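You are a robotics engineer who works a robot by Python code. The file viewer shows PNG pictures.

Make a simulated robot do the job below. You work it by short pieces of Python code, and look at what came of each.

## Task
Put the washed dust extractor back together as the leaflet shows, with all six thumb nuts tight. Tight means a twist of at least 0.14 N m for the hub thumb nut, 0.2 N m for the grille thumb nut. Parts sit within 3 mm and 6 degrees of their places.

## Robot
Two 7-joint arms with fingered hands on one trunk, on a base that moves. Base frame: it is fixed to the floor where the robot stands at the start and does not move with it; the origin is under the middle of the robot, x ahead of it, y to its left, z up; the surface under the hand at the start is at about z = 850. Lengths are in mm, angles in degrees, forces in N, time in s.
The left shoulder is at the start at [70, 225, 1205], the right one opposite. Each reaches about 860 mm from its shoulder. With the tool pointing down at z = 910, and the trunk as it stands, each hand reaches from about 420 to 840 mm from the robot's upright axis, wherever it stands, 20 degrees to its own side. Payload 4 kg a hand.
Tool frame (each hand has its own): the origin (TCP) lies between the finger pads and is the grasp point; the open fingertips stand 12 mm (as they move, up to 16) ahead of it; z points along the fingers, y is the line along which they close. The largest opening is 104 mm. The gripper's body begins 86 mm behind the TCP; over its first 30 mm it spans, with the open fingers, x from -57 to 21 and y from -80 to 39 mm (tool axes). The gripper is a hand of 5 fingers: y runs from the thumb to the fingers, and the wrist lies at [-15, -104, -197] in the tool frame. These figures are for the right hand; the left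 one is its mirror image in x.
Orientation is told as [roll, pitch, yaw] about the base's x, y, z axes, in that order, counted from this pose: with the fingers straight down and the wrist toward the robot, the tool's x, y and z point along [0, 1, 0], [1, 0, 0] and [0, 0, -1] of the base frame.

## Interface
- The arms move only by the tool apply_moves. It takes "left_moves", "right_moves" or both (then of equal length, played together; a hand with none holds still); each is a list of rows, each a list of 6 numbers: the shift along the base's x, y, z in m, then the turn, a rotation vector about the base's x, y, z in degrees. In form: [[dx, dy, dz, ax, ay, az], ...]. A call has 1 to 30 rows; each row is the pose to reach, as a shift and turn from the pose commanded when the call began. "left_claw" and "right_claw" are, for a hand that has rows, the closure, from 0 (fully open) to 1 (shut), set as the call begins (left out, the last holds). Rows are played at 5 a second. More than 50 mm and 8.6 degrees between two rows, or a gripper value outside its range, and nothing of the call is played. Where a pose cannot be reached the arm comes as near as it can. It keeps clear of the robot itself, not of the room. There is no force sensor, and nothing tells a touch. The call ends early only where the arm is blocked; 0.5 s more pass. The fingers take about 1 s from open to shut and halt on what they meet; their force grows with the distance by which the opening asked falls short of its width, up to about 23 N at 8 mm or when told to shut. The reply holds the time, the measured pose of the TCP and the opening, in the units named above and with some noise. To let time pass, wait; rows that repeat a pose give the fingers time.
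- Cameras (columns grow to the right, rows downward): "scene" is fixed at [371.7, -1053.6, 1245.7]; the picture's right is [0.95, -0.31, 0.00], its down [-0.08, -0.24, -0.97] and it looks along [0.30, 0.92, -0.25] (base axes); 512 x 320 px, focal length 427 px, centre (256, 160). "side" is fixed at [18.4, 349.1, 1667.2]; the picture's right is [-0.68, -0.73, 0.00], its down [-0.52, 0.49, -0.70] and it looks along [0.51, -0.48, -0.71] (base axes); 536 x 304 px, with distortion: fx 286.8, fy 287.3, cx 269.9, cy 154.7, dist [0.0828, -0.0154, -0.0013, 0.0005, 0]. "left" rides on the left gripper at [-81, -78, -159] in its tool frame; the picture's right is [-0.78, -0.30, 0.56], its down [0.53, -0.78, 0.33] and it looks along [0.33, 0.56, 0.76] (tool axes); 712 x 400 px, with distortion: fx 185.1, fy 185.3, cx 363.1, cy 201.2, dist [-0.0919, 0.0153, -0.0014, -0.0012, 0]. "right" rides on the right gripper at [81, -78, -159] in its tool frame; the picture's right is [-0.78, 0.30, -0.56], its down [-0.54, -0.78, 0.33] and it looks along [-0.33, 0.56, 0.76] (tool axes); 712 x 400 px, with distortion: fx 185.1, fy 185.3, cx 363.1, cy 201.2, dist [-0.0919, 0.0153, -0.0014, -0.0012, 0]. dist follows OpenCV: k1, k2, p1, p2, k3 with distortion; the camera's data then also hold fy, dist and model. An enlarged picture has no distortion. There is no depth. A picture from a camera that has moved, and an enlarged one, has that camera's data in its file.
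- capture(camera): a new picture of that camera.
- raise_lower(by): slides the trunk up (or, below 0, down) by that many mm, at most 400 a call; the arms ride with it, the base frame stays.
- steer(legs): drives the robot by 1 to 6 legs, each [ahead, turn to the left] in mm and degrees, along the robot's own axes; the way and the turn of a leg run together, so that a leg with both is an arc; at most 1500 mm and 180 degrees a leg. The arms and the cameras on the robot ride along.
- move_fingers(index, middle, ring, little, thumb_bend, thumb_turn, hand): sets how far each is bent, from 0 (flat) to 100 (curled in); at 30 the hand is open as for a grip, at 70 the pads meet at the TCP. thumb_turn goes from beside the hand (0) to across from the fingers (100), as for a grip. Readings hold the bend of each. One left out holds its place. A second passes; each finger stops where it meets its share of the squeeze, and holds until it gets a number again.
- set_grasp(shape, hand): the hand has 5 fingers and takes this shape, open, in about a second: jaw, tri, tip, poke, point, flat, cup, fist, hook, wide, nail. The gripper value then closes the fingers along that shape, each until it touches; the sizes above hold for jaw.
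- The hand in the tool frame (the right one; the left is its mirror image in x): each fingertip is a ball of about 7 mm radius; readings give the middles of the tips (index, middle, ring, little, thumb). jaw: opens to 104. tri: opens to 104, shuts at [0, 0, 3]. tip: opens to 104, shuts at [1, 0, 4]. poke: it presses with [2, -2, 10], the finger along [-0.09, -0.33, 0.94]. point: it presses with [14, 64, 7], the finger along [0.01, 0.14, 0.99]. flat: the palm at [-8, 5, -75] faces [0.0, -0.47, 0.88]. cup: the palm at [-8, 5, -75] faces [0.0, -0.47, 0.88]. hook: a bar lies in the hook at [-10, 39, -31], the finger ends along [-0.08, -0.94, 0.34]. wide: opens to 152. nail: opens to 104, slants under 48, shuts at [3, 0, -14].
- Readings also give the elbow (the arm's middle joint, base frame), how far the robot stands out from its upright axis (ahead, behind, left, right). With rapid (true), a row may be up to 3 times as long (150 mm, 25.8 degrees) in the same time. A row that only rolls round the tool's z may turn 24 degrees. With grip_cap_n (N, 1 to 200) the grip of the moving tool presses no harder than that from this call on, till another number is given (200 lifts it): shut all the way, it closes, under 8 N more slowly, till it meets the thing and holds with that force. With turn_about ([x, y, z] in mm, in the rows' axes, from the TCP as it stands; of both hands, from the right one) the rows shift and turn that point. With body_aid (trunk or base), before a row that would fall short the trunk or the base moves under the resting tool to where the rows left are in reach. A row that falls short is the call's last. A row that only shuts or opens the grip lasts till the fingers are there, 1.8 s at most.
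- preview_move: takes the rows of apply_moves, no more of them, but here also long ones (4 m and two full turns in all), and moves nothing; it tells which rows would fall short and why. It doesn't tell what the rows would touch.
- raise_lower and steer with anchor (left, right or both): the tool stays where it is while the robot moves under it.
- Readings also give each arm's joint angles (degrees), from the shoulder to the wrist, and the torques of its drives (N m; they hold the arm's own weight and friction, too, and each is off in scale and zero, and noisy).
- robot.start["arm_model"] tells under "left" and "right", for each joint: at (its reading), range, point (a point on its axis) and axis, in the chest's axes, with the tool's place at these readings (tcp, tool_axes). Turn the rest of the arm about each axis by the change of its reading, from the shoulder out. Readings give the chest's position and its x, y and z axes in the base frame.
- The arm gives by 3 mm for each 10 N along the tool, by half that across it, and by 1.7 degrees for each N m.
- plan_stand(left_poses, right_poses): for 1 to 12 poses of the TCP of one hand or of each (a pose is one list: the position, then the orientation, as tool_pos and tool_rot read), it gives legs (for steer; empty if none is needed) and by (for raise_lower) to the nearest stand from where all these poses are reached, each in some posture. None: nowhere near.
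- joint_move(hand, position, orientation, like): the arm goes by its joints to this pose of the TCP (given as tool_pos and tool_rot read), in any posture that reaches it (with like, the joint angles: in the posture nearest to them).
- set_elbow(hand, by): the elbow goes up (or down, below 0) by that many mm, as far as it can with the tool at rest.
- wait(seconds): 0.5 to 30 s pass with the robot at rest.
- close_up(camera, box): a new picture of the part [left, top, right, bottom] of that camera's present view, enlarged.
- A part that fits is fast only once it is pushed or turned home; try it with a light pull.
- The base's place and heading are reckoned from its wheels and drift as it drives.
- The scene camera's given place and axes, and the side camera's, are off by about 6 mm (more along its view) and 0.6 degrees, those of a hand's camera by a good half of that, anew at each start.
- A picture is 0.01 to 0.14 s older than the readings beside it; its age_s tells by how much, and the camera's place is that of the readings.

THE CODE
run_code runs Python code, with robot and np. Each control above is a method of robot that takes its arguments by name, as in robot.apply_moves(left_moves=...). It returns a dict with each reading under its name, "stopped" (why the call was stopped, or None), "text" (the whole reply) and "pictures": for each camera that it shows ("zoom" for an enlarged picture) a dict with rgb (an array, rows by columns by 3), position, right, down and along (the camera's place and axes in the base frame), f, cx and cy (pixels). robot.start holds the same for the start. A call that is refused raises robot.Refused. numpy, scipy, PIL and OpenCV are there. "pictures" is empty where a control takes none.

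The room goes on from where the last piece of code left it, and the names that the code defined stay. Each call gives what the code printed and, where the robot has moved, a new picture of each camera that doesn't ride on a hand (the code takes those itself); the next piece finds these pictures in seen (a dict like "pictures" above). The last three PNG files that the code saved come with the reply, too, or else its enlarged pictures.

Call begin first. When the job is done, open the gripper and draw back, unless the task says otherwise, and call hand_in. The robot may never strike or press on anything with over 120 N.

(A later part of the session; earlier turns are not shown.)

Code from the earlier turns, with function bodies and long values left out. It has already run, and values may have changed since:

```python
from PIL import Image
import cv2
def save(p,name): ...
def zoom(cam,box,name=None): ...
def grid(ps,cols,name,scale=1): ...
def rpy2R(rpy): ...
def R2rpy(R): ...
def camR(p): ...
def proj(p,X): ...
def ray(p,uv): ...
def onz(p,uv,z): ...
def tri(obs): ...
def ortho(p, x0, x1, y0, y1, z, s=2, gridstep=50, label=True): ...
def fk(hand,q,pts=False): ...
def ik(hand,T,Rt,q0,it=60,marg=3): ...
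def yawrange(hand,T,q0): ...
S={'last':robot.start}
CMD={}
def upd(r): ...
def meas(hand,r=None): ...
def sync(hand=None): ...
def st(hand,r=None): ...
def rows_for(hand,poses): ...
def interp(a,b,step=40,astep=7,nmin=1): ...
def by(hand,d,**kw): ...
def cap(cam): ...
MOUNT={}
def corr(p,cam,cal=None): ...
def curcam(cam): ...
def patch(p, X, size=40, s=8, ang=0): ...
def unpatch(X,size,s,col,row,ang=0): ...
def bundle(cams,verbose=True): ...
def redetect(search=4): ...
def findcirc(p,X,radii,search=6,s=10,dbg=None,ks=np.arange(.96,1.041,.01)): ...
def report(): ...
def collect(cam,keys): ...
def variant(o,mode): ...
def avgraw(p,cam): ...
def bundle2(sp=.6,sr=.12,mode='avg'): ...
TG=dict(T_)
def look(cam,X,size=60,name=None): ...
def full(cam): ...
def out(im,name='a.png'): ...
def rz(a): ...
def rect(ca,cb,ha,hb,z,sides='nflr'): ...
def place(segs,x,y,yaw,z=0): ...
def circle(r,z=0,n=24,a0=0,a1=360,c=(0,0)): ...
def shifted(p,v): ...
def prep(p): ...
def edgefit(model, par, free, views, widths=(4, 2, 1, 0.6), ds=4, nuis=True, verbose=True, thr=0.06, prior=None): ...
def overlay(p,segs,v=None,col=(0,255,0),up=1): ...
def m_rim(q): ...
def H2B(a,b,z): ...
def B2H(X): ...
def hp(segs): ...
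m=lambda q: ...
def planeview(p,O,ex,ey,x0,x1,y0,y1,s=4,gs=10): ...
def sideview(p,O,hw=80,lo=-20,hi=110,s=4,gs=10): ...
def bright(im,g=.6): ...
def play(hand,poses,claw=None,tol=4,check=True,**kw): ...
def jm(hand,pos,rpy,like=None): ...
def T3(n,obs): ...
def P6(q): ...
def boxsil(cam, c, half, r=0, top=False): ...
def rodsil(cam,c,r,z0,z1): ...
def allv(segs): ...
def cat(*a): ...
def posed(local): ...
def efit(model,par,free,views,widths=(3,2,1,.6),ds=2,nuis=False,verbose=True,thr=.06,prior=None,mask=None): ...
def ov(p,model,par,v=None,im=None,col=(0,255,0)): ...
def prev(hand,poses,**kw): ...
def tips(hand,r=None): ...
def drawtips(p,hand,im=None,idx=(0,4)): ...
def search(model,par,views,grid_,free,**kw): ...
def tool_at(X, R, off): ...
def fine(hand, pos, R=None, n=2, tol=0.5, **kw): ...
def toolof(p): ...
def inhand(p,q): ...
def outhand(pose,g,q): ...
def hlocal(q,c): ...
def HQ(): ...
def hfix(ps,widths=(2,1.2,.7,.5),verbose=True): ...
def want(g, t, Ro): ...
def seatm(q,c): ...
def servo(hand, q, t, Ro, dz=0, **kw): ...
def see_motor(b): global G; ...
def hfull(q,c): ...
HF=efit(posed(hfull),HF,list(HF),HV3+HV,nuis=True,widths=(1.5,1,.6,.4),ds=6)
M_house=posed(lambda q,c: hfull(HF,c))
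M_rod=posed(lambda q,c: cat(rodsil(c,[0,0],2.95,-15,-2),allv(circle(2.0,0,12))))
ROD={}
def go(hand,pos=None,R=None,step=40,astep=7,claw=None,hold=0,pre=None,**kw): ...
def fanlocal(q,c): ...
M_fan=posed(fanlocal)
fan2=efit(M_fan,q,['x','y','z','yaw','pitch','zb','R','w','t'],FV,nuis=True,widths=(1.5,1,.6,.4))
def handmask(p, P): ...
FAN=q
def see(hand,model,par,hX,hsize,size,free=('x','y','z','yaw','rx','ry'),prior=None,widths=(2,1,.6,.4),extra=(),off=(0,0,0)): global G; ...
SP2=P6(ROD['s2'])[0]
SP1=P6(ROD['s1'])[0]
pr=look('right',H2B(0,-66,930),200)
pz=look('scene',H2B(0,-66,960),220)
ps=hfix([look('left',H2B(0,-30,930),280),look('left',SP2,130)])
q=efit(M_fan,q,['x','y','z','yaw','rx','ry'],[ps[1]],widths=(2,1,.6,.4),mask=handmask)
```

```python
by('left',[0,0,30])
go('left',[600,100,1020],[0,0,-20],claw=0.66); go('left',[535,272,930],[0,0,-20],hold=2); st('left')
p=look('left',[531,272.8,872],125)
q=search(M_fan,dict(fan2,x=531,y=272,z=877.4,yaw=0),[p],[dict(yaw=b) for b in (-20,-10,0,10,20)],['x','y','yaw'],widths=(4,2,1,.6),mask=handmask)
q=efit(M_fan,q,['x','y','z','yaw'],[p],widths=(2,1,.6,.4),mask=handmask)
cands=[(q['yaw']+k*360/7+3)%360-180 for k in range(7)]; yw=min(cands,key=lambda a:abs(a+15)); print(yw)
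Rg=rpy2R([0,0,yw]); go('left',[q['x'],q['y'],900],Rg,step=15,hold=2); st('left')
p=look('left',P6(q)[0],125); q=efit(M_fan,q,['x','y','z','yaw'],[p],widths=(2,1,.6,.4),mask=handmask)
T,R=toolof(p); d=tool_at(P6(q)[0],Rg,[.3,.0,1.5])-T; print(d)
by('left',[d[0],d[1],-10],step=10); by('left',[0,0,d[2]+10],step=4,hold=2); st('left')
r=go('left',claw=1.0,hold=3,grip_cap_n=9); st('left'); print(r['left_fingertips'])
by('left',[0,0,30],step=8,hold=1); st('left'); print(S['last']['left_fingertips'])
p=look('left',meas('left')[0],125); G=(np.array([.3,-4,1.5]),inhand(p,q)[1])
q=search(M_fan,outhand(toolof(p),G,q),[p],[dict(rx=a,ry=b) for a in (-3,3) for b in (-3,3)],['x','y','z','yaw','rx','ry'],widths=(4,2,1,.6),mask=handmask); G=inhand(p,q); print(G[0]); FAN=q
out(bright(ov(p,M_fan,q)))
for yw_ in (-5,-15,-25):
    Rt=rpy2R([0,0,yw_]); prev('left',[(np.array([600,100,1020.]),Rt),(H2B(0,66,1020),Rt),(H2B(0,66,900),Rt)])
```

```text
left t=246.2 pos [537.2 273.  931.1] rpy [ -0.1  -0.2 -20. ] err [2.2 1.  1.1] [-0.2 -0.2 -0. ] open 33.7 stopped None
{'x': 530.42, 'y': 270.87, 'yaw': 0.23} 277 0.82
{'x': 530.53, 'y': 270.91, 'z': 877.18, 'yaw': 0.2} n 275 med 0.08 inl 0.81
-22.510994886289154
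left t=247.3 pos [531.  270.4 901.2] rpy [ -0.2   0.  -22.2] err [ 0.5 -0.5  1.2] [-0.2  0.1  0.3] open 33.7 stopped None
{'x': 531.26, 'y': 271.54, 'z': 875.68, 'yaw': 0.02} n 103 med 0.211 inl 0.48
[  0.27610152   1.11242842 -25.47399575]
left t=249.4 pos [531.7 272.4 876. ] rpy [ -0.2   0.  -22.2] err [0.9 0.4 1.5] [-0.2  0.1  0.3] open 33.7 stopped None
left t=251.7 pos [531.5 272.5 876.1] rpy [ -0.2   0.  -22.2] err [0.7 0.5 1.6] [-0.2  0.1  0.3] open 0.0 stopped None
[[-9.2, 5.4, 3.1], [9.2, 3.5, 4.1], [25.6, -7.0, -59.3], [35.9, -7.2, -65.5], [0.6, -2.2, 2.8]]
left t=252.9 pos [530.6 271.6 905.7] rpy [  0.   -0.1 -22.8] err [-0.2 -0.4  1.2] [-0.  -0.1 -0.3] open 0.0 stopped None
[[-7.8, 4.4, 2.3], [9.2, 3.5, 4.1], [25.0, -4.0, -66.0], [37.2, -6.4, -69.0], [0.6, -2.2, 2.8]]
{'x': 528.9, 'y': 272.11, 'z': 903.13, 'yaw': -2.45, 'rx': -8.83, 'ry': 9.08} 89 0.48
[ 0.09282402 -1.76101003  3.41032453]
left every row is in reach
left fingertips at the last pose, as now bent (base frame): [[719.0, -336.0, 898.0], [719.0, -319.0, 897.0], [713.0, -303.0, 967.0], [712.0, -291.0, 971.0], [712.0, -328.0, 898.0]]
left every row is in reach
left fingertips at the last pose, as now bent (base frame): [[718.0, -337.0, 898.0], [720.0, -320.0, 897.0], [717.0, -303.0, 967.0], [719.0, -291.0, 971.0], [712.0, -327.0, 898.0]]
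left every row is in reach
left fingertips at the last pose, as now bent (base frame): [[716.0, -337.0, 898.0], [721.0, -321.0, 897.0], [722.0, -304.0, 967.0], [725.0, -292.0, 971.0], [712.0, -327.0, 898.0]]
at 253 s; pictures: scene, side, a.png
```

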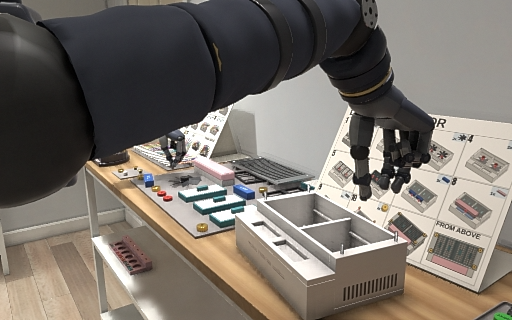

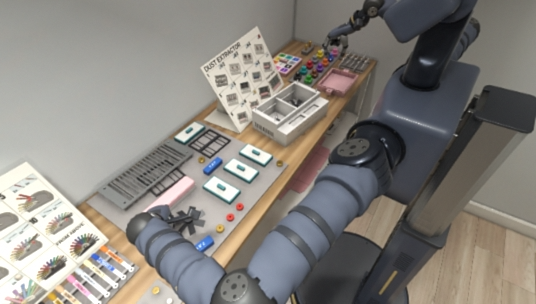

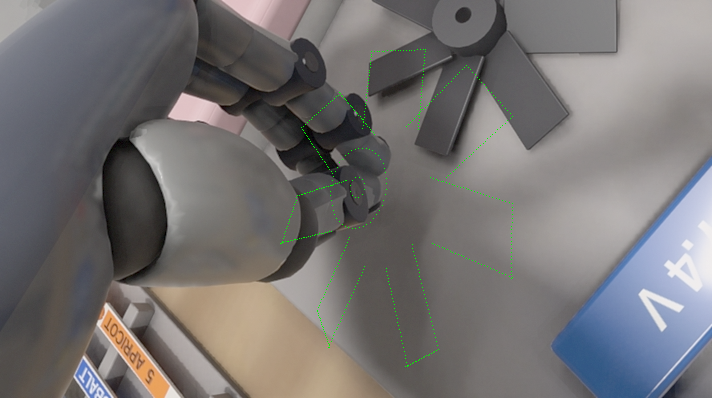

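```python
import glob,os
fs=sorted(glob.glob('*_zoom.png'),key=lambda f:int(f.split('_')[0]))[-3:]; print(fs)
ims=[np.array(Image.open(f).convert('RGB')) for f in fs]
grid([bright(i) for i in ims]+[look('scene',[540,230,880],220)],2,'a.png'); print(S['last']['left_joint angles'],S['last']['left_elbow'])
```

```text
[]
[62.2, 85.7, -81.4, 92.5, 113.3, -40.4, -44.0] [152.5, 275.7, 1205.2]
at 253 s; pictures: a.png
```

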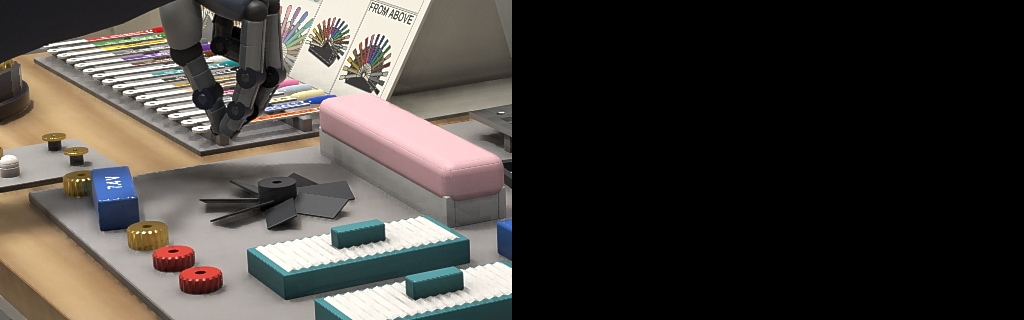

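```python
print(os.getcwd(),sorted(os.listdir('.'))[-20:])
print(S['text'])
```

```text
/workdir/runs/start0 ['.link', '.mark', '.new', '.shown', 'a.png', 'b.png', 'c.png', 'now.json', 'pics', 'printed.txt']
clock: 252.9
left_tool_pos: [530.6, 271.6, 905.7]
left_tool_rot: [0.0, -0.1, -22.8]
left_opening: 0.0
left_shape: tri
left_bend: [71.0, 71.0, 100.0, 100.0, 70.0, 100.0]
left_fingertips: [[-7.8, 4.4, 2.3], [9.2, 3.5, 4.1], [25.0, -4.0, -66.0], [37.2, -6.4, -69.0], [0.6, -2.2, 2.8]]
left_joint angles: [62.2, 85.7, -81.4, 92.5, 113.3, -40.4, -44.0]
left_joint torques: [10.58, 6.89, 8.02, 0.77, 0.58, 0.56, 0.02]
left_elbow: [152.5, 275.7, 1205.2]
right_tool_pos: [680.3, -621.3, 1078.6]
right_tool_rot: [0.2, -0.1, 20.3]
right_opening: 34.7
right_shape: tri
right_bend: [56.0, 56.0, 95.0, 96.0, 57.0, 100.0]
right_fingertips: [[8.8, 25.3, 3.3], [-9.6, 25.9, 3.3], [-25.1, -6.5, -54.6], [-36.5, -7.8, -61.1], [-0.4, -26.6, 2.9]]
right_joint angles: [98.6, 100.0, -87.3, 119.3, 86.2, -64.3, 13.4]
right_joint torques: [4.94, -2.24, 7.32, -0.36, -0.05, 0.7, 0.0]
right_elbow: [319.0, -818.0, 1219.4]
left joints allow a turn about the tool's z of: [140.0, -20.0]
trunk travel left (down, up): [-718.0, 222.0]
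robot x, y, heading: [163.5, -287.4, 12.9]
stands out: [535.0, 270.0, 612.0, 615.0]
chest position: [165.0, -286.0, 1221.6]
chest axes: [[0.9751, 0.2218, 0.0], [-0.2218, 0.9751, 0.0001], [0.0, -0.0001, 1.0]]
at 253 s; pictures: none, as the robot has not moved
```

```python
fs=sorted(glob.glob('pics/*zoom*.png'),key=os.path.getmtime)[-4:]; print(fs)
grid([bright(np.array(Image.open(f).convert('RGB'))) for f in fs[:3]],2,'a.png')
```

```text
['pics/086_zoom.png', 'pics/149_zoom.png', 'pics/331_zoom.png', 'pics/031_zoom.png']
at 253 s; pictures: a.png
```

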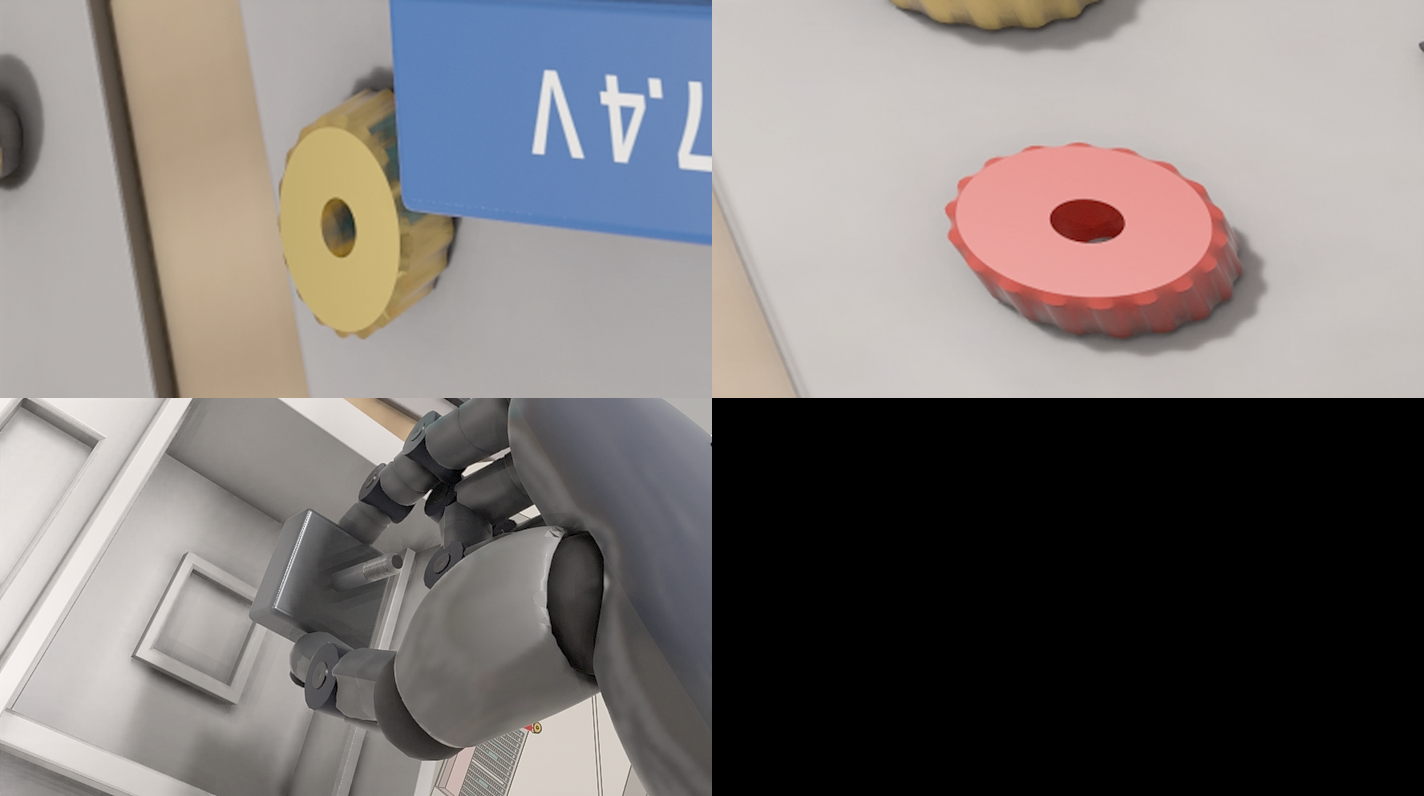

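```python
fs=sorted(glob.glob('pics/*zoom*.png'),key=lambda f:int(os.path.basename(f).split('_')[0]))[-4:]; print(fs)
grid([bright(np.array(Image.open(f).convert('RGB'))) for f in fs[:3]],2,'a.png')
```

```text
['pics/459_zoom.png', 'pics/461_zoom.png', 'pics/466_zoom.png', 'pics/471_zoom.png']
at 253 s; pictures: a.png
```

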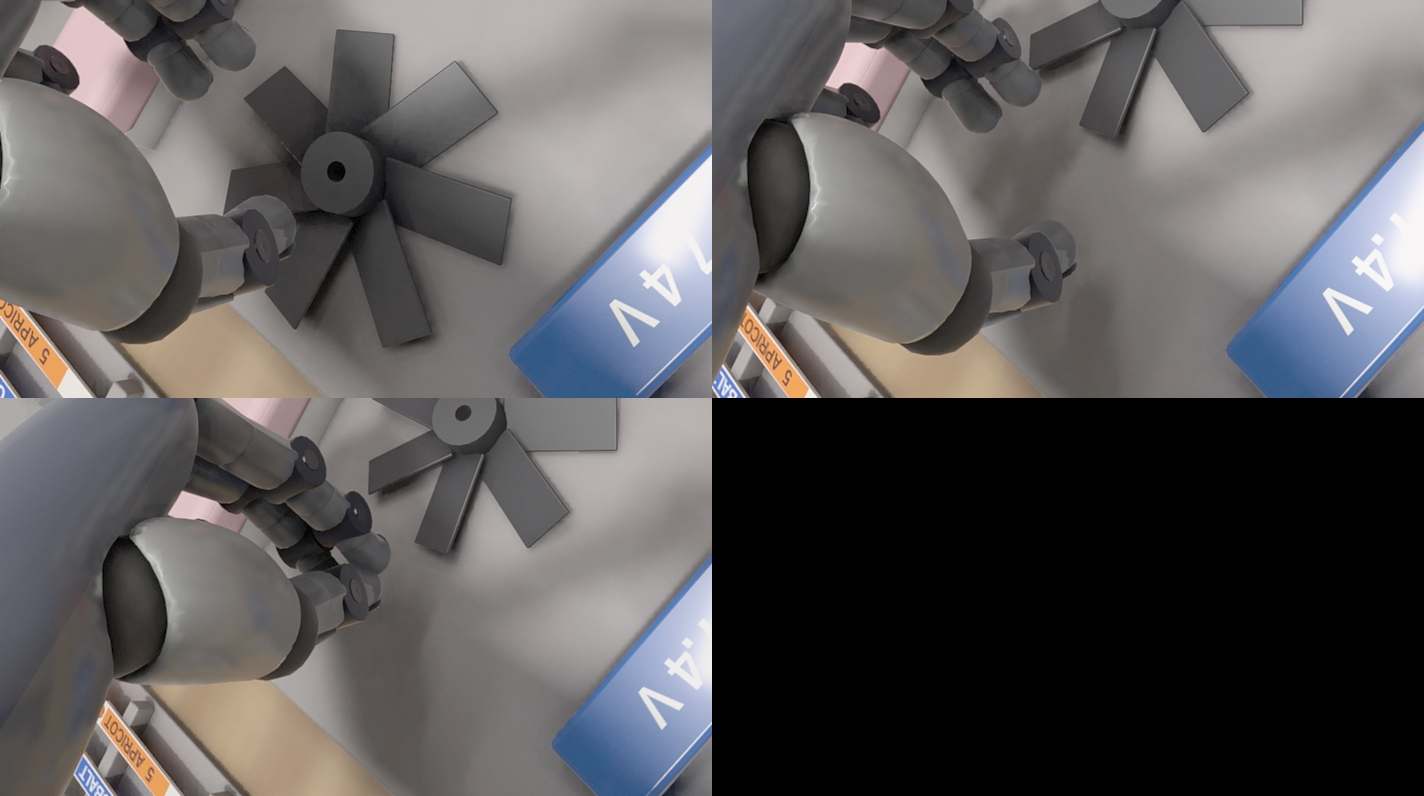

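```python
X0=onz(p,(463,15),877.3); print(X0)
go('left',[X0[0],X0[1],935],[0,0,-20],claw=0.66,hold=2); st('left')
p=look('left',X0,130)
q=search(M_fan,dict(fan2,x=X0[0],y=X0[1],z=877.3,yaw=0),[p],[dict(yaw=b) for b in (-20,-10,0,10,20)],['x','y','yaw'],widths=(4,2,1,.6),mask=handmask)
q=efit(M_fan,q,['x','y','z','yaw'],[p],widths=(2,1,.6,.4),mask=handmask); assert q['inl']>.7
cands=[(q['yaw']+k*360/7+3)%360-180 for k in range(7)]; yw=min(cands,key=lambda a:abs(a+15)); print(yw)
Rg=rpy2R([0,0,yw]); go('left',[q['x'],q['y'],900],Rg,step=15,hold=2); st('left')
p=look('left',P6(q)[0],125); q=efit(M_fan,q,['x','y','z','yaw'],[p],widths=(2,1,.6,.4),mask=handmask); out(bright(ov(p,M_fan,q))); assert q['inl']>.7
T,R=toolof(p); d=tool_at(P6(q)[0],Rg,[.3,.0,1.5])-T; print(d)
by('left',[d[0],d[1],-10],step=10); by('left',[0,0,d[2]+10],step=4,hold=2); st('left')
r=go('left',claw=1.0,hold=3,grip_cap_n=9); st('left'); print(r['left_fingertips']); assert r['left_opening']>8
by('left',[0,0,30],step=8,hold=1); st('left'); print(S['last']['left_fingertips'])
G=(np.array([.3,-4,1.5]),Rg.T@P6(q)[1]); p=look('left',meas('left')[0],125)
q=search(M_fan,outhand(toolof(p),G,q),[p],[dict(rx=a,ry=b) for a in (-3,3) for b in (-3,3)],['x','y','z','yaw','rx','ry'],widths=(4,2,1,.6),mask=handmask); G=inhand(p,q); print(G[0]); FAN=q
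out(bright(ov(p,M_fan,q)))
```

```text
[554.67093346 204.15854907 877.3       ]
left t=254.3 pos [555.4 204.2 937.6] rpy [  0.1   0.1 -20. ] err [0.7 0.  2.6] [ 0.1  0.1 -0. ] open 32.6 stopped None
{'x': 554.85, 'y': 204.26, 'yaw': 6.81} 283 0.8
{'x': 554.64, 'y': 204.17, 'z': 877.76, 'yaw': 6.85} n 284 med 0.087 inl 0.86
-15.864750925217038
left t=255.5 pos [554.2 202.3 901.5] rpy [  0.    0.  -15.8] err [-0.4 -1.9  1.5] [0.  0.  0.1] open 32.9 stopped None
{'x': 555.11, 'y': 203.37, 'z': 877.07, 'yaw': 6.86} n 237 med 0.08 inl 0.86
[  0.18623852   0.06156556 -23.2234838 ]
left t=257.8 pos [555.8 204.9 879.4] rpy [  0.    0.  -15.8] err [1.  0.7 2.6] [0.  0.  0.1] open 33.6 stopped None
left t=259.1 pos [554.9 204.4 877.6] rpy [  0.1   0.  -15.8] err [0.1 0.2 0.8] [ 0.1 -0.   0.1] open 16.8 stopped None
[[-9.4, 15.6, 4.4], [9.2, 16.2, 3.9], [25.2, -6.4, -58.5], [36.6, -8.3, -64.8], [-0.1, -16.4, 2.7]]
left t=260.4 pos [555.1 204.2 907.9] rpy [  0.1   0.  -15.8] err [ 0.3 -0.   1.1] [ 0.1 -0.   0.1] open 16.8 stopped None
[[-9.4, 15.6, 4.4], [9.2, 16.2, 3.9], [24.7, -4.6, -64.8], [36.8, -5.0, -71.0], [-0.3, -17.1, 3.6]]
{'x': 549.63, 'y': 205.97, 'z': 908.19, 'yaw': 8.16, 'rx': -4.84, 'ry': -6.13} 139 0.6
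[ 0.26277929 -4.97890581 -0.27293773]
at 260 s; pictures: scene, side, a.png
```

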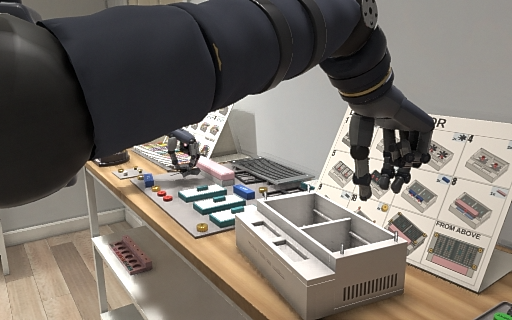

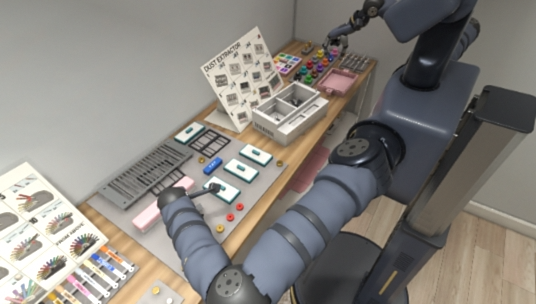

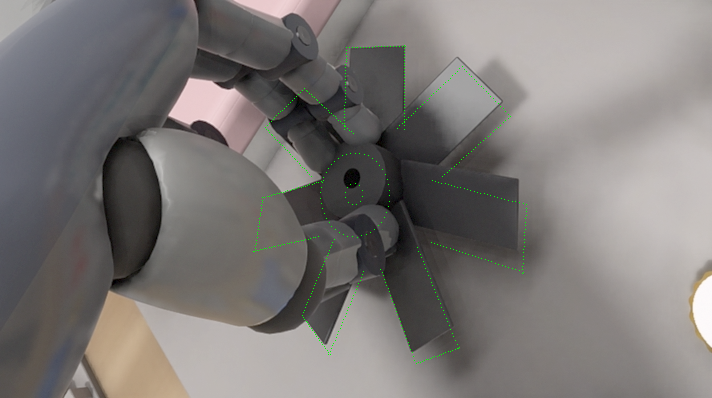

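```python
G=(np.array([0,1,1.]),Rg.T@rz(6.86))
q=search(M_fan,outhand(toolof(p),G,q),[p],[dict(rx=a,ry=b) for a in (-2,2) for b in (-2,2)],['x','y','z','yaw','rx','ry'],widths=(4,2,1,.6),mask=handmask); G=inhand(p,q); print(G[0]); FAN=q; assert q['inl']>.7
by('left',[0,0,110],step=25)
T,R=want(G,[SP1[0],SP1[1],1020],rz(FAN['yaw']+2))
go('left',T,R,step=35); by('left',[0,0,-45],step=15,hold=1); st('left')
ps,q=see('left',M_fan,FAN,H2B(0,30,930),280,130); assert q['inl']>.65
servo('left',q,[SP1[0],SP1[1],928],rz(q['yaw']),step=12,hold=2); st('left')
ps,q=see('left',M_fan,FAN,H2B(0,30,930),280,130); print(B2H(SP1))
out(cv2.resize(bright(ov(ps[1],M_fan,q,im=ov(ps[1],M_house,HQ()))),None,fx=1.3,fy=1.3))
```

```text
{'x': 555.05, 'y': 203.96, 'z': 906.87, 'yaw': 11.28, 'rx': -0.13, 'ry': 0.99} 185 0.84
[-0.20044122  0.79085937  1.04444214]
left t=266.8 pos [ 714.6 -327.8  975.9] rpy [  0.6  -1.1 -13.9] err [ 0.4  0.3 -0.1] [-0.1 -0.3 -0.1] open 16.0 stopped None
fix [ 0.  -0.3  0.2 -0.1 -0.  -0. ] 0.53 | housing [  1.5   65.61 975.31] yaw 6.64 rx -1.37 ry 0.42 hand [-0.06  0.73  1.24] n 187 inl 0.83 open 16.0
left t=268.5 pos [ 713.3 -327.9  931. ] rpy [  1.9  -0.5 -14. ] err [0.2 0.1 2.3] [-0.2  0.1 -0.1] open 16.0 stopped None
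fix [-0.4 -0.2 -1.5 -0.1 -0.1  0. ] 0.5 | housing [ -0.88  65.88 928.5 ] yaw 6.59 rx -0.11 ry 0.31 hand [-0.03  0.74  1.24] n 184 inl 0.89 open 16.0
[  0.37970187  65.83899944 905.03460434]
at 268 s; pictures: scene, side, a.png
```

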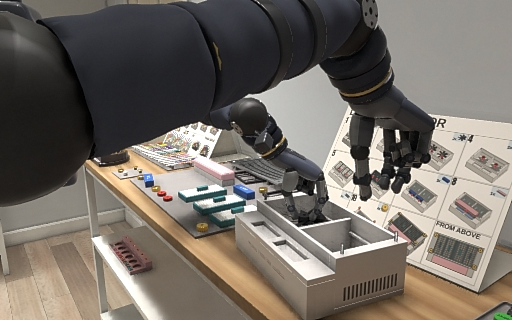

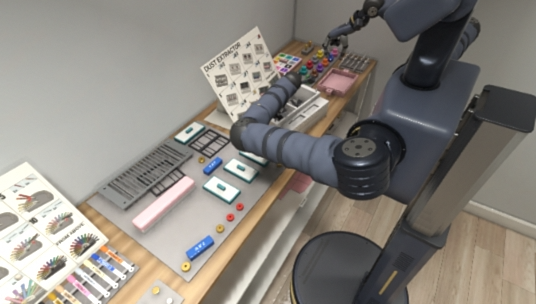

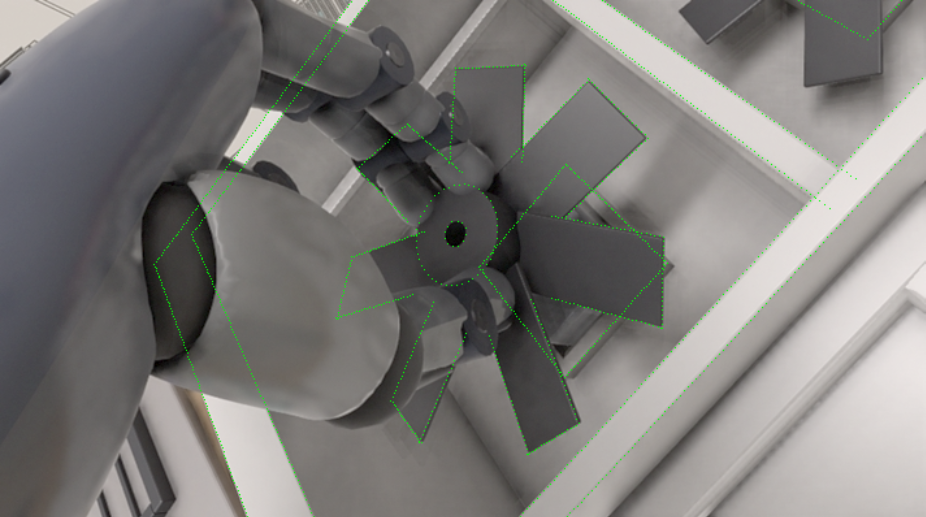

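```python
def hmodel(q,c,div=True,deck=True):
    s=rect(0,0,q['oa'],q['ob'],0)+rect(0,0,q['ia'],q['ib'],0)
    if div: s+=rect(0,0,63.4,q['dw'],q['zv'],'lr')
    if deck: s+=rect((-q['oa']+q['da'])/2,0,(-q['oa']-q['da'])/2,q['ob'],q['zd'],'nlr')
    S_,V_=allv(s)
    for a in (-52.25,52.25):
        for b in (-137.6,137.6):
            S_,V_=cat((S_,V_),rodsil(c,[a,b],2.95,4,16),allv(circle(2.0,18.4,8,c=(a,b))))
    return S_,V_
M_house=posed(lambda q,c: hmodel(HF,c))
servo('left',q,[SP1[0],SP1[1],927],rz(q['yaw']),step=2,hold=2)
ps,q=see('left',M_fan,FAN,H2B(0,30,930),280,130)
e=SP1[:2]-P6(q)[0][:2]; print(e)
by('left',[e[0]*.7,e[1]*.7,-1],hold=1); by('left',[0,0,-10],step=2,hold=2,check=False); st('left')
ps,q=see('left',M_fan,FAN,H2B(0,30,930),280,130)
out(bright(ov(ps[1],M_fan,q,im=ov(ps[1],M_house,HQ()))))
```

```text
fix [-0.7  0.1 -1.  -0.  -0.   0. ] 0.59 | housing [  0.57  65.64 926.8 ] yaw 8.21 rx 0.31 ry -0.55 hand [-0.03  0.44  1.34] n 185 inl 0.82 open 15.0
[-0.21194566  0.1831344 ]
left t=271.5 pos [ 714.6 -327.7  917.9] rpy [  2.4  -0.7 -14. ] err [0.4 0.1 1.7] [ 0.1  0.1 -0.1] open 14.9 stopped None
fix [-0.5 -0.2 -1.1 -0.  -0.1  0. ] 0.62 | housing [ -0.02  66.09 916.44] yaw 7.68 rx -0.59 ry -0.54 hand [0.02 0.31 1.32] n 186 inl 0.84 open 14.9
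at 272 s; pictures: scene, side, a.png
```

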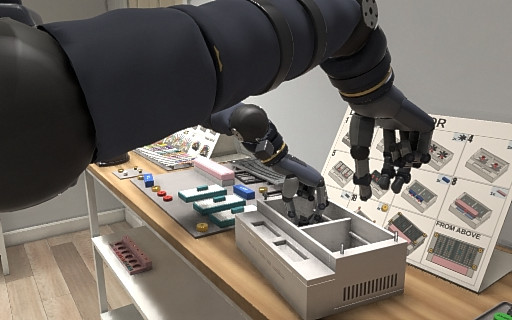

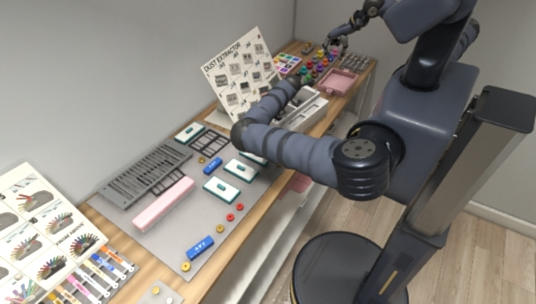

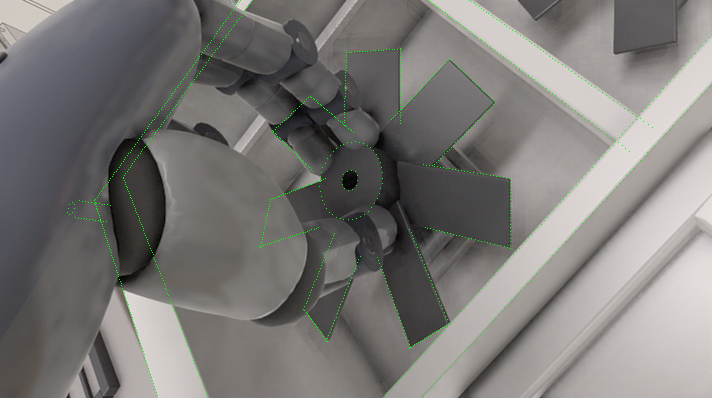

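```python
by('left',[0,0,-4],step=2,hold=1,check=False); st('left')
go('left',claw=0.70,hold=4,check=False); st('left')
by('left',[0,0,20],step=7); by('left',[0,0,65],step=25,hold=1); st('left')
ps=hfix([look('left',H2B(0,30,930),280),look('left',SP1,130)])
q=search(M_fan,dict(q,x=SP1[0],y=SP1[1],z=895.5,rx=0,ry=0),[ps[1]],[dict(z=a,yaw=b) for a in (0,8,16) for b in (-10,0,10)],['z','yaw'],widths=(3,2,1,.6,.4),mask=handmask)
q=efit(M_fan,q,['x','y','z','yaw','rx','ry'],[ps[1]],widths=(2,1,.6,.4),mask=handmask); print(B2H(P6(q)[0]))
grid([bright(ov(ps[1],M_fan,q)),ps[0]],2,'a.png',1.2)
```

```text
left t=272.2 pos [ 714.4 -328.9  914.3] rpy [  2.4  -0.7 -14. ] err [ 0.2 -1.1  2.1] [ 0.1  0.1 -0.1] open 14.9 stopped None
left t=274.2 pos [ 714.  -328.4  913.4] rpy [  2.4  -0.7 -14. ] err [-0.2 -0.6  1.2] [ 0.1  0.1 -0.1] open 33.6 stopped None
left t=276.4 pos [ 714.5 -328.4  999.1] rpy [  2.4  -0.7 -14. ] err [ 0.3 -0.6  1.9] [ 0.1  0.1 -0.1] open 33.6 stopped None
cam fix [-0.12 -1.18 -0.13 -0.07 -0.09  0.02] n 369 inl 0.6
{'z': 913.02, 'yaw': 17.4} 288 0.76
{'x': 714.94, 'y': -328.45, 'z': 913.21, 'yaw': 17.46, 'rx': 0.08, 'ry': 0.37} n 288 med 0.083 inl 0.81
[  0.34685495  65.8678672  913.20650773]
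at 276 s; pictures: scene, side, a.png
```

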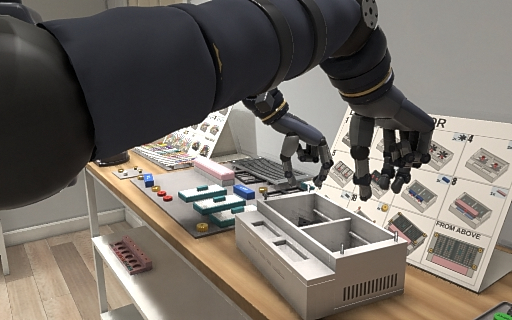

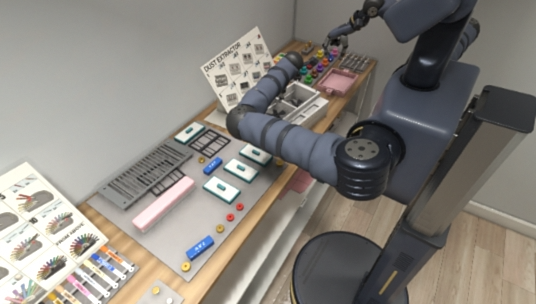

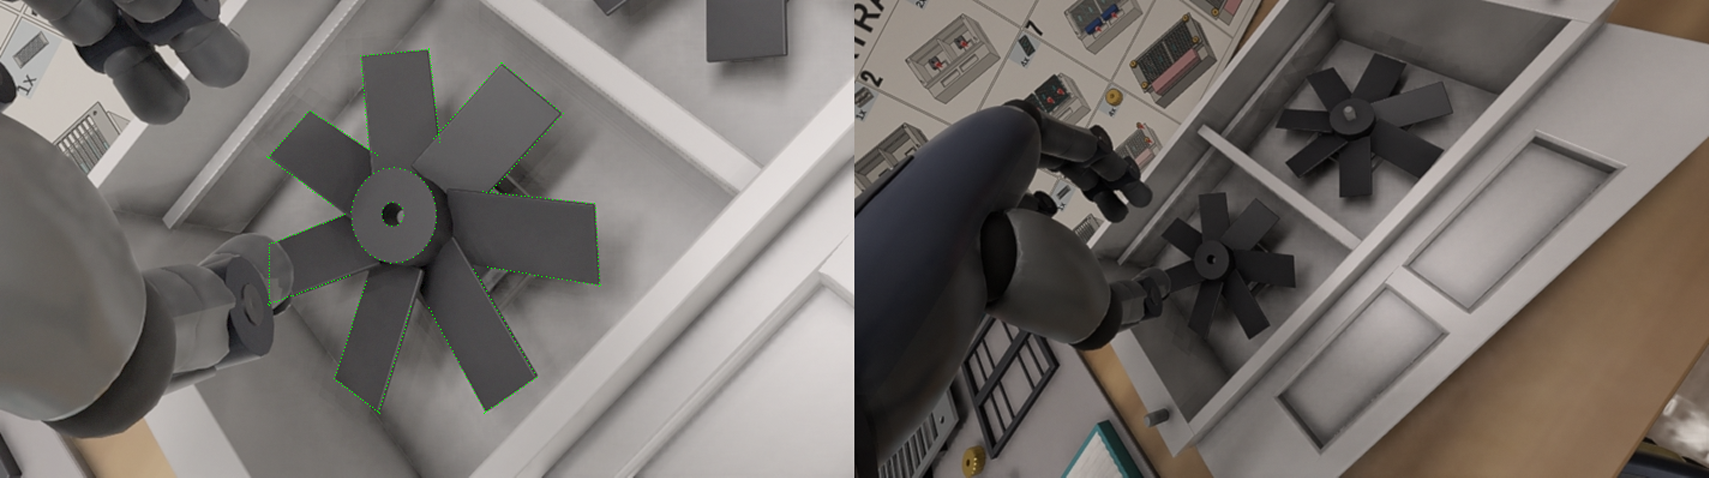

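```python
yw=q['yaw']+3*360/7+3-180; print(yw)
Rg=rpy2R([0,0,yw]); S['Ttrue']=toolof(ps[1])[0]; bias=CMD['left'][0]-S['Ttrue']; print(bias)
T=tool_at(P6(q)[0],Rg,[0,.5,1.5])+bias
go('left',T+[0,0,25],Rg,step=25,claw=0.68); go('left',T,Rg,step=6,hold=1); st('left')
r=go('left',claw=1.0,hold=3,grip_cap_n=5); print(r['left_fingertips'])
go('left',T+[0,0,1],rpy2R([0,0,yw-10]),astep=3); go('left',T+[0,0,-2],rpy2R([0,0,yw-20]),astep=2,hold=1,check=False); st('left')
go('left',claw=0.70,hold=4,check=False); st('left')
ps=hfix([look('left',H2B(0,30,930),280),look('left',SP1,130)])
q=search(M_fan,dict(q,x=SP1[0],y=SP1[1],z=895.5,rx=0,ry=0),[ps[1]],[dict(z=a,yaw=b) for a in (0,17) for b in (-30,-20,-10,0,10)],['z','yaw'],widths=(3,2,1,.6,.4),mask=handmask)
out(bright(ov(ps[1],M_fan,q)))
```

```text
-5.249688466280929
[-0.45778618  0.86558955 -2.1699822 ]
left t=279.0 pos [ 714.6 -328.   912.6] rpy [-0.1 -0.1 -5.4] err [ 0.6 -0.5  0.1] [-0.1 -0.1 -0.2] open 34.6 stopped None
[[-8.3, 2.1, 4.0], [8.6, 1.9, 2.9], [24.9, -7.1, -58.8], [36.3, -7.3, -66.2], [-0.5, -8.0, 2.1]]
left t=284.3 pos [ 713.9 -326.8  913.4] rpy [  0.1  -0.1 -25.4] err [-0.1  0.7  2.9] [ 0.  -0.1 -0.2] open 0.3 stopped None
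left t=286.2 pos [ 713.8 -328.   912. ] rpy [  0.1  -0.1 -25.3] err [-0.2 -0.5  1.5] [ 0.  -0.1 -0.1] open 31.4 stopped None
cam fix [-0.4  -0.41 -0.96  0.08 -0.06 -0.05] n 311 inl 0.61
{'z': 893.71, 'yaw': 17.82} 220 0.63
at 286 s; pictures: scene, side, a.png
```

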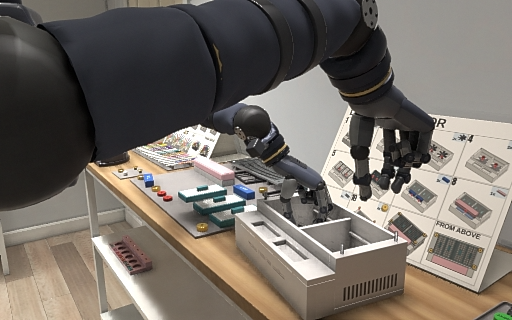

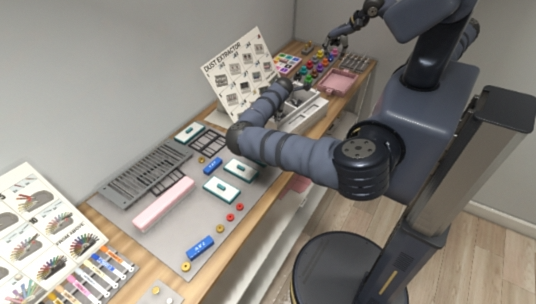

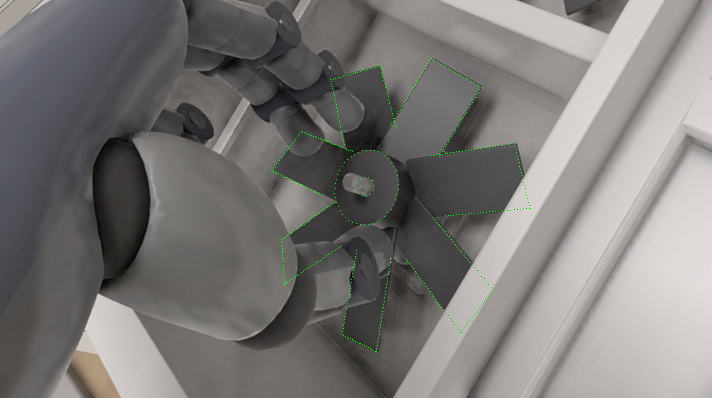

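```python
by('left',[0,0,20],step=7); by('left',[0,0,75],step=25,hold=1)
ps=hfix([look('left',H2B(0,30,930),280),look('left',SP1,130),look('left',SP2,130)])
q=efit(M_fan,dict(q,z=895.3),['x','y','z','yaw','rx','ry'],[ps[1]],widths=(2,1,.6,.4),mask=handmask); print(B2H(P6(q)[0])); FA1=q
q=efit(M_fan,dict(q,x=SP2[0],y=SP2[1],yaw=-20.5),['x','y','z','yaw','rx','ry'],[ps[2]],widths=(2,1,.6,.4),mask=handmask); print(B2H(P6(q)[0])); FA2=q
out(bright(ov(ps[0],M_fan,FA2,im=ov(ps[0],M_fan,FA1))))
by('left',[0,0,40]); go('left',[600,150,1060],[0,0,0]); go('left',[560,380,1080],[0,0,10])
for k in ('r2','r1'):
  for yw in (40,70,100):
    Rt=rpy2R([0,0,yw]); r=robot.preview_move(right_moves=[[float(x) for x in row] for row in rows_for('right',[(np.array([620,-200,1020.]),Rt),(TG[k]+[0,0,100],Rt),(TG[k],Rt)])]); print(k,yw,r['text'].split('\n')[0][:200])
```

```text
cam fix [-0.2   0.07 -0.84  0.06 -0.1  -0.09] n 460 inl 0.62
{'x': 713.96, 'y': -328.94, 'z': 896.22, 'yaw': 17.81, 'rx': 0.11, 'ry': -0.22} n 306 med 0.091 inl 0.74
[ -0.66967526  65.47926459 896.22107046]
{'x': 727.27, 'y': -460.17, 'z': 896.13, 'yaw': -20.51, 'rx': 0.12, 'ry': -0.21} n 300 med 0.088 inl 0.75
[ -0.50633568 -66.42438977 896.13472142]
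r2 40 every row is in reach
r2 70 every row is in reach
r2 100 every row is in reach
r1 40 right hand would fall short: row 2, 3 (row 2: the arm would meet the robot's body; short by 33.0 mm and 0.0 degrees; no clear posture reaches the last pose from here; it does with the tool turned by [
r1 70 right hand would fall short: row 3 (row 3: the arm would meet the robot's body; short by 11.0 mm and 0.0 degrees; the last pose is in reach with the trunk moved by -50.0 mm; with body_aid the robot lo
r1 100 every row is in reach
at 294 s; pictures: scene, side, a.png
```

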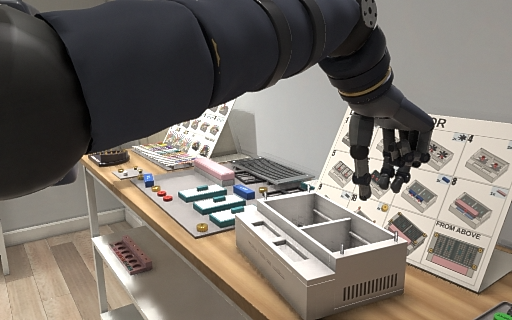

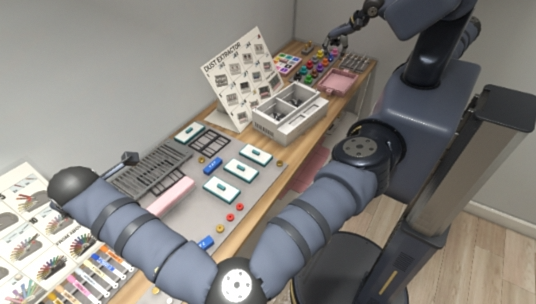

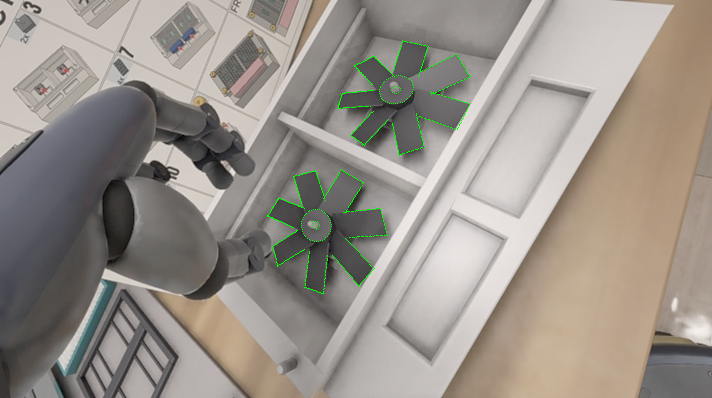

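```python
def nutlocal(q,c):
    S_,V_=allv(circle(q['r'],0,24)+circle(q['rh'],0,12))
    return S_,V_
M_nut=posed(nutlocal)
def findnut(p,X,dbg=None,search=6):
    Y,uv,sc,k=findcirc(p,X,[3.4,11.6],search=search,dbg=dbg,ks=[.98,.99,1,1.01,1.02]); return Y,sc,k
def nutq(X): return dict(x=X[0],y=X[1],z=X[2],yaw=0,rx=0,ry=0,r=11.55,rh=3.38)
def picknut(hand,X,yaw,zoff=0.,cap=8,claw=.66,xoff=0.,yoff=.5):
    global G
    Rg=rpy2R([0,0,yaw]); X=np.array(X,float)
    go(hand,X+[0,0,70],Rg,claw=claw); go(hand,X+[0,0,22],Rg,step=20,hold=2); st(hand)
    p=look(hand,X,70); dbg=[]; Y,sc,k=findnut(p,X,dbg); print('nut',Y.round(1),sc.round(2),k); out(dbg[0],'b.png'); assert sc>1.0
    T,R=toolof(p); d=tool_at(Y,Rg,[xoff,yoff,zoff])-T
    by(hand,[d[0],d[1],-8],step=8); by(hand,[0,0,d[2]+8],step=5,hold=2); st(hand)
    p=look(hand,X,70); Y2,sc,k=findnut(p,Y); T,R=toolof(p); g0=R.T@(Y2-T); print('before closing',g0.round(2),sc.round(2)); assert sc>.9 and np.linalg.norm(g0[:2])<3
    r=go(hand,claw=1.0,hold=3,grip_cap_n=cap); st(hand); print(r[hand+'_fingertips']); assert r[hand+'_opening']>8
    p=look(hand,X,70); Y3,sc,k=findnut(p,Y2); T,R=toolof(p); g1=R.T@(Y3-T); print('closed',g1.round(2),sc.round(2),k)
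    by(hand,[0,0,24],step=8,hold=1); st(hand); print(S['last'][hand+'_fingertips'])
    T,R=meas(hand); p=look(hand,T,70); T,R=toolof(p); Y4,sc,k=findnut(p,T+R@g1); q=efit(M_nut,nutq(Y4),['x','y','rx','ry'],[p],widths=(1,.6,.4),mask=handmask); G=inhand(p,q); print('lifted',G[0].round(2),sc.round(2),k)
    return p,q
go('right',[620,-200,1040],[0,0,50])
p,NUT=picknut('right',TG['r2'],70,zoff=0.3)
ps=look('scene',meas('right')[0],70)
grid([bright(ov(p,M_nut,NUT)),bright(ps['rgb'])],2,'a.png',1.3)
```

```text
right t=300.7 pos [486.2  55.4 888.9] rpy [ 0.2  0.  70. ] err [ 0.4 -0.7 -2.2] [ 0.1  0.2 -0. ] open 34.7 stopped None
nut [485.4  55.8 869.1] 1.81 0.99
right t=302.7 pos [484.7  55.6 870.9] rpy [ 0.2 -0.1 70. ] err [-0.3 -0.9 -0.7] [0.2 0.2 0. ] open 34.7 stopped None
before closing [0.07 0.27 0.49] 1.87
right t=304.8 pos [485.   55.9 871.1] rpy [ 0.2 -0.1 70. ] err [-0.  -0.6 -0.5] [0.2 0.2 0. ] open 14.8 stopped None
[[9.2, 15.3, 3.9], [-9.2, 16.2, 3.5], [-24.2, -6.9, -65.1], [-36.4, -7.1, -68.6], [0.5, -17.4, 3.2]]
closed [-0.1   0.64  0.68] 1.76 0.99
right t=305.8 pos [484.7  55.3 894.6] rpy [ 0.2 -0.1 70. ] err [-0.3 -1.2 -1. ] [0.2 0.2 0. ] open 13.8 stopped None
[[9.7, 13.8, 5.2], [-9.2, 16.2, 3.5], [-25.4, -3.8, -65.7], [-37.1, -5.8, -69.8], [0.5, -17.4, 3.2]]
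{'x': 484.89, 'y': 56.7, 'rx': -0.79, 'ry': -1.28} n 28 med 0.029 inl 1.0
lifted [0.1  0.59 0.68] 1.76 1
at 306 s; pictures: scene, side, b.png, a.png
```

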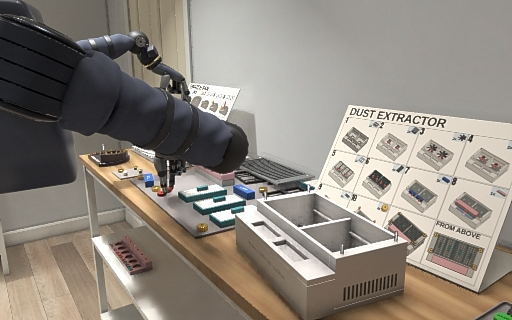

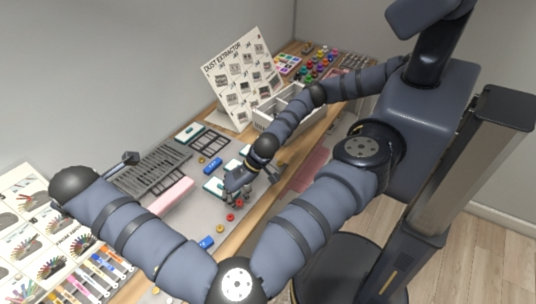

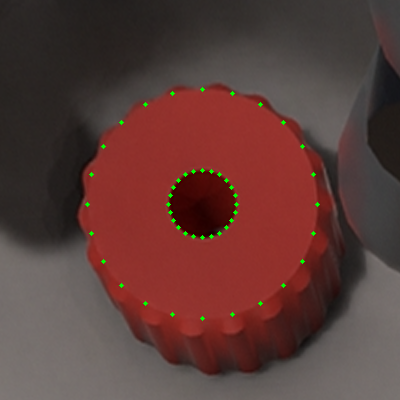

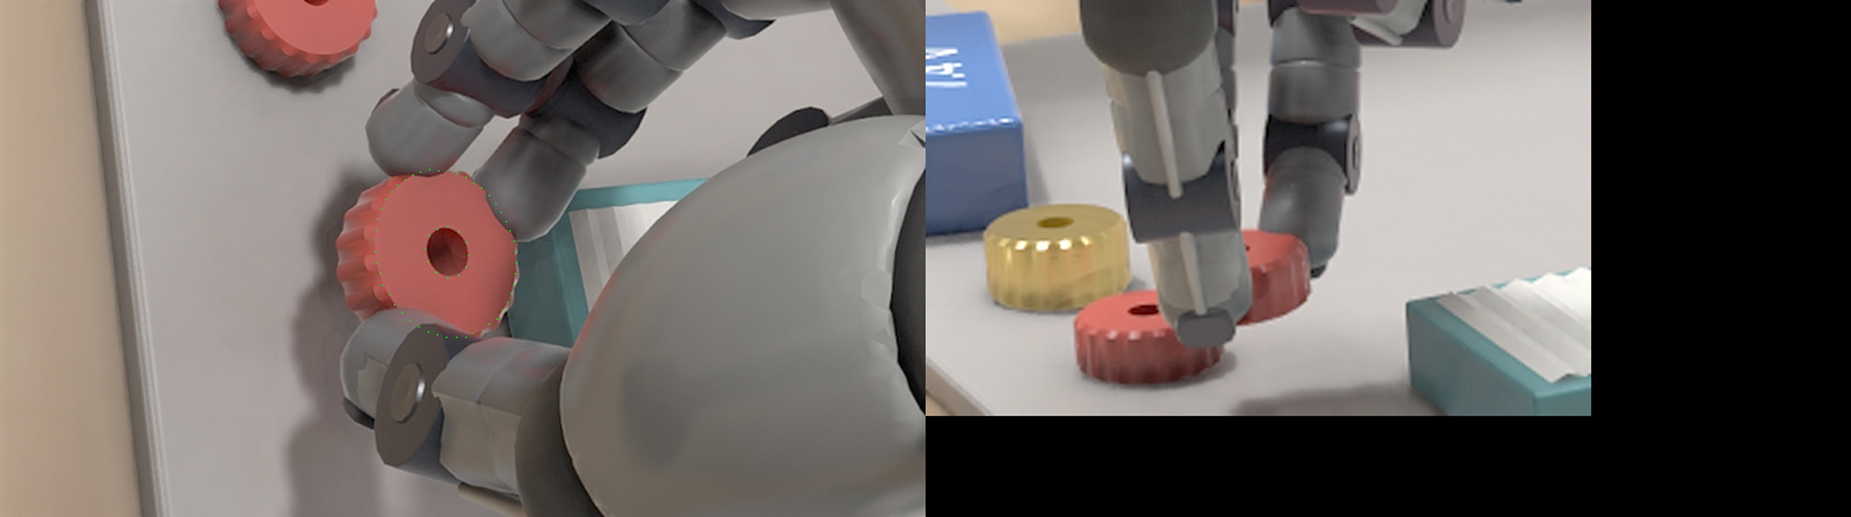

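```python
by('right',[0,0,110],step=30)
R=rpy2R([0,0,55]); T=tool_at([SP2[0],SP2[1],1000],R,G[0]); go('right',T,R); 
for yw in (120,-30,-60): prev('right',[(T-[0,0,95],R),(T-[0,0,95],rpy2R([0,0,yw]))])
go('right',T-[0,0,58],R,step=15,hold=1); st('right')
upd(robot.set_grasp(shape='fist',hand='left'))
go('left',[640,100,1080],[0,0,0]); go('left',[760,-170,1060],[0,0,0],hold=1); st('left')
def hfix2(ps,verbose=False):
    ps=[p for p in ps if p is not None]
    q=efit(M_house,HQ(),[],[ps],nuis=True,widths=(2,1.2,.7,.5),ds=4,verbose=False,mask=handmask if ps[0]['cam'] in MOUNT else None)
    print('fix',ps[0]['cam'],q['V'][0].round(1),q['n'],round(q['inl'],2))
    return [shifted(p,q['V'][0]) for p in ps]
T,R=meas('right'); Xn=T+R@G[0]
pr=hfix2([look('right',H2B(0,-40,930),260),look('right',Xn-[0,0,15],80)]); pl=hfix2([look('left',H2B(0,0,930),300),look('left',Xn-[0,0,15],80)])
dbg=[]; T,R=toolof(pr[1]); Y1,s1,k1=findnut(pr[1],T+R@G[0],dbg); Y2,s2,k2=findnut(pl[1],Y1,dbg)
X,e=tri([(pr[1],proj(pr[1],Y1)),(pl[1],proj(pl[1],Y2))]); print(B2H(Y1),B2H(Y2),B2H(X),e,s1,s2,k1,k2,R.T@(X-T))
grid([bright(ov(pr[1],M_nut,nutq(X),im=ov(pr[1],M_rod,ROD['s2']))),bright(ov(pl[1],M_nut,nutq(X),im=ov(pl[1],M_rod,ROD['s2']))),ov(pl[0],M_house,HQ())],2,'a.png',1.2)
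```

```text
right every row is in reach
right fingertips at the last pose, as now bent (base frame): [[713.0, -453.0, 900.0], [729.0, -444.0, 901.0], [752.0, -452.0, 971.0], [763.0, -448.0, 975.0], [736.0, -477.0, 902.0]]
right every row is in reach
right fingertips at the last pose, as now bent (base frame): [[746.0, -461.0, 900.0], [737.0, -477.0, 901.0], [712.0, -481.0, 971.0], [704.0, -491.0, 975.0], [714.0, -452.0, 902.0]]
right every row is in reach
right fingertips at the last pose, as now bent (base frame): [[744.0, -470.0, 900.0], [728.0, -479.0, 901.0], [704.0, -471.0, 971.0], [693.0, -475.0, 975.0], [721.0, -446.0, 902.0]]
right t=312.1 pos [ 728.9 -462.2  940.7] rpy [ 0.3  0.3 55. ] err [ 1.3 -1.3 -2. ] [-0.1  0.4 -0. ] open 13.7 stopped None
left t=318.2 pos [ 760.1 -168.8 1062. ] rpy [-0.1  0.1  0. ] err [0.1 1.2 2. ] [-0.1  0.1  0. ] open 0.1 stopped None
fix right [-0.4 -0.9 -0.6 -0.1 -0.1 -0. ] 221 0.68
fix left [-0.1 -0.4 -0.1 -0.  -0.   0. ] 308 0.42
[  0.04833528 -68.00530323 939.84684834] [  1.07720898 -67.9676347  939.84684834] [  0.88430887 -68.17479248 939.17395055] [0.34 0.34] 1.7085609734967426 1.4213375772748267 0.99 1 [-1.29742016  1.09555341  1.34866368]
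at 318 s; pictures: scene, side, a.png
```

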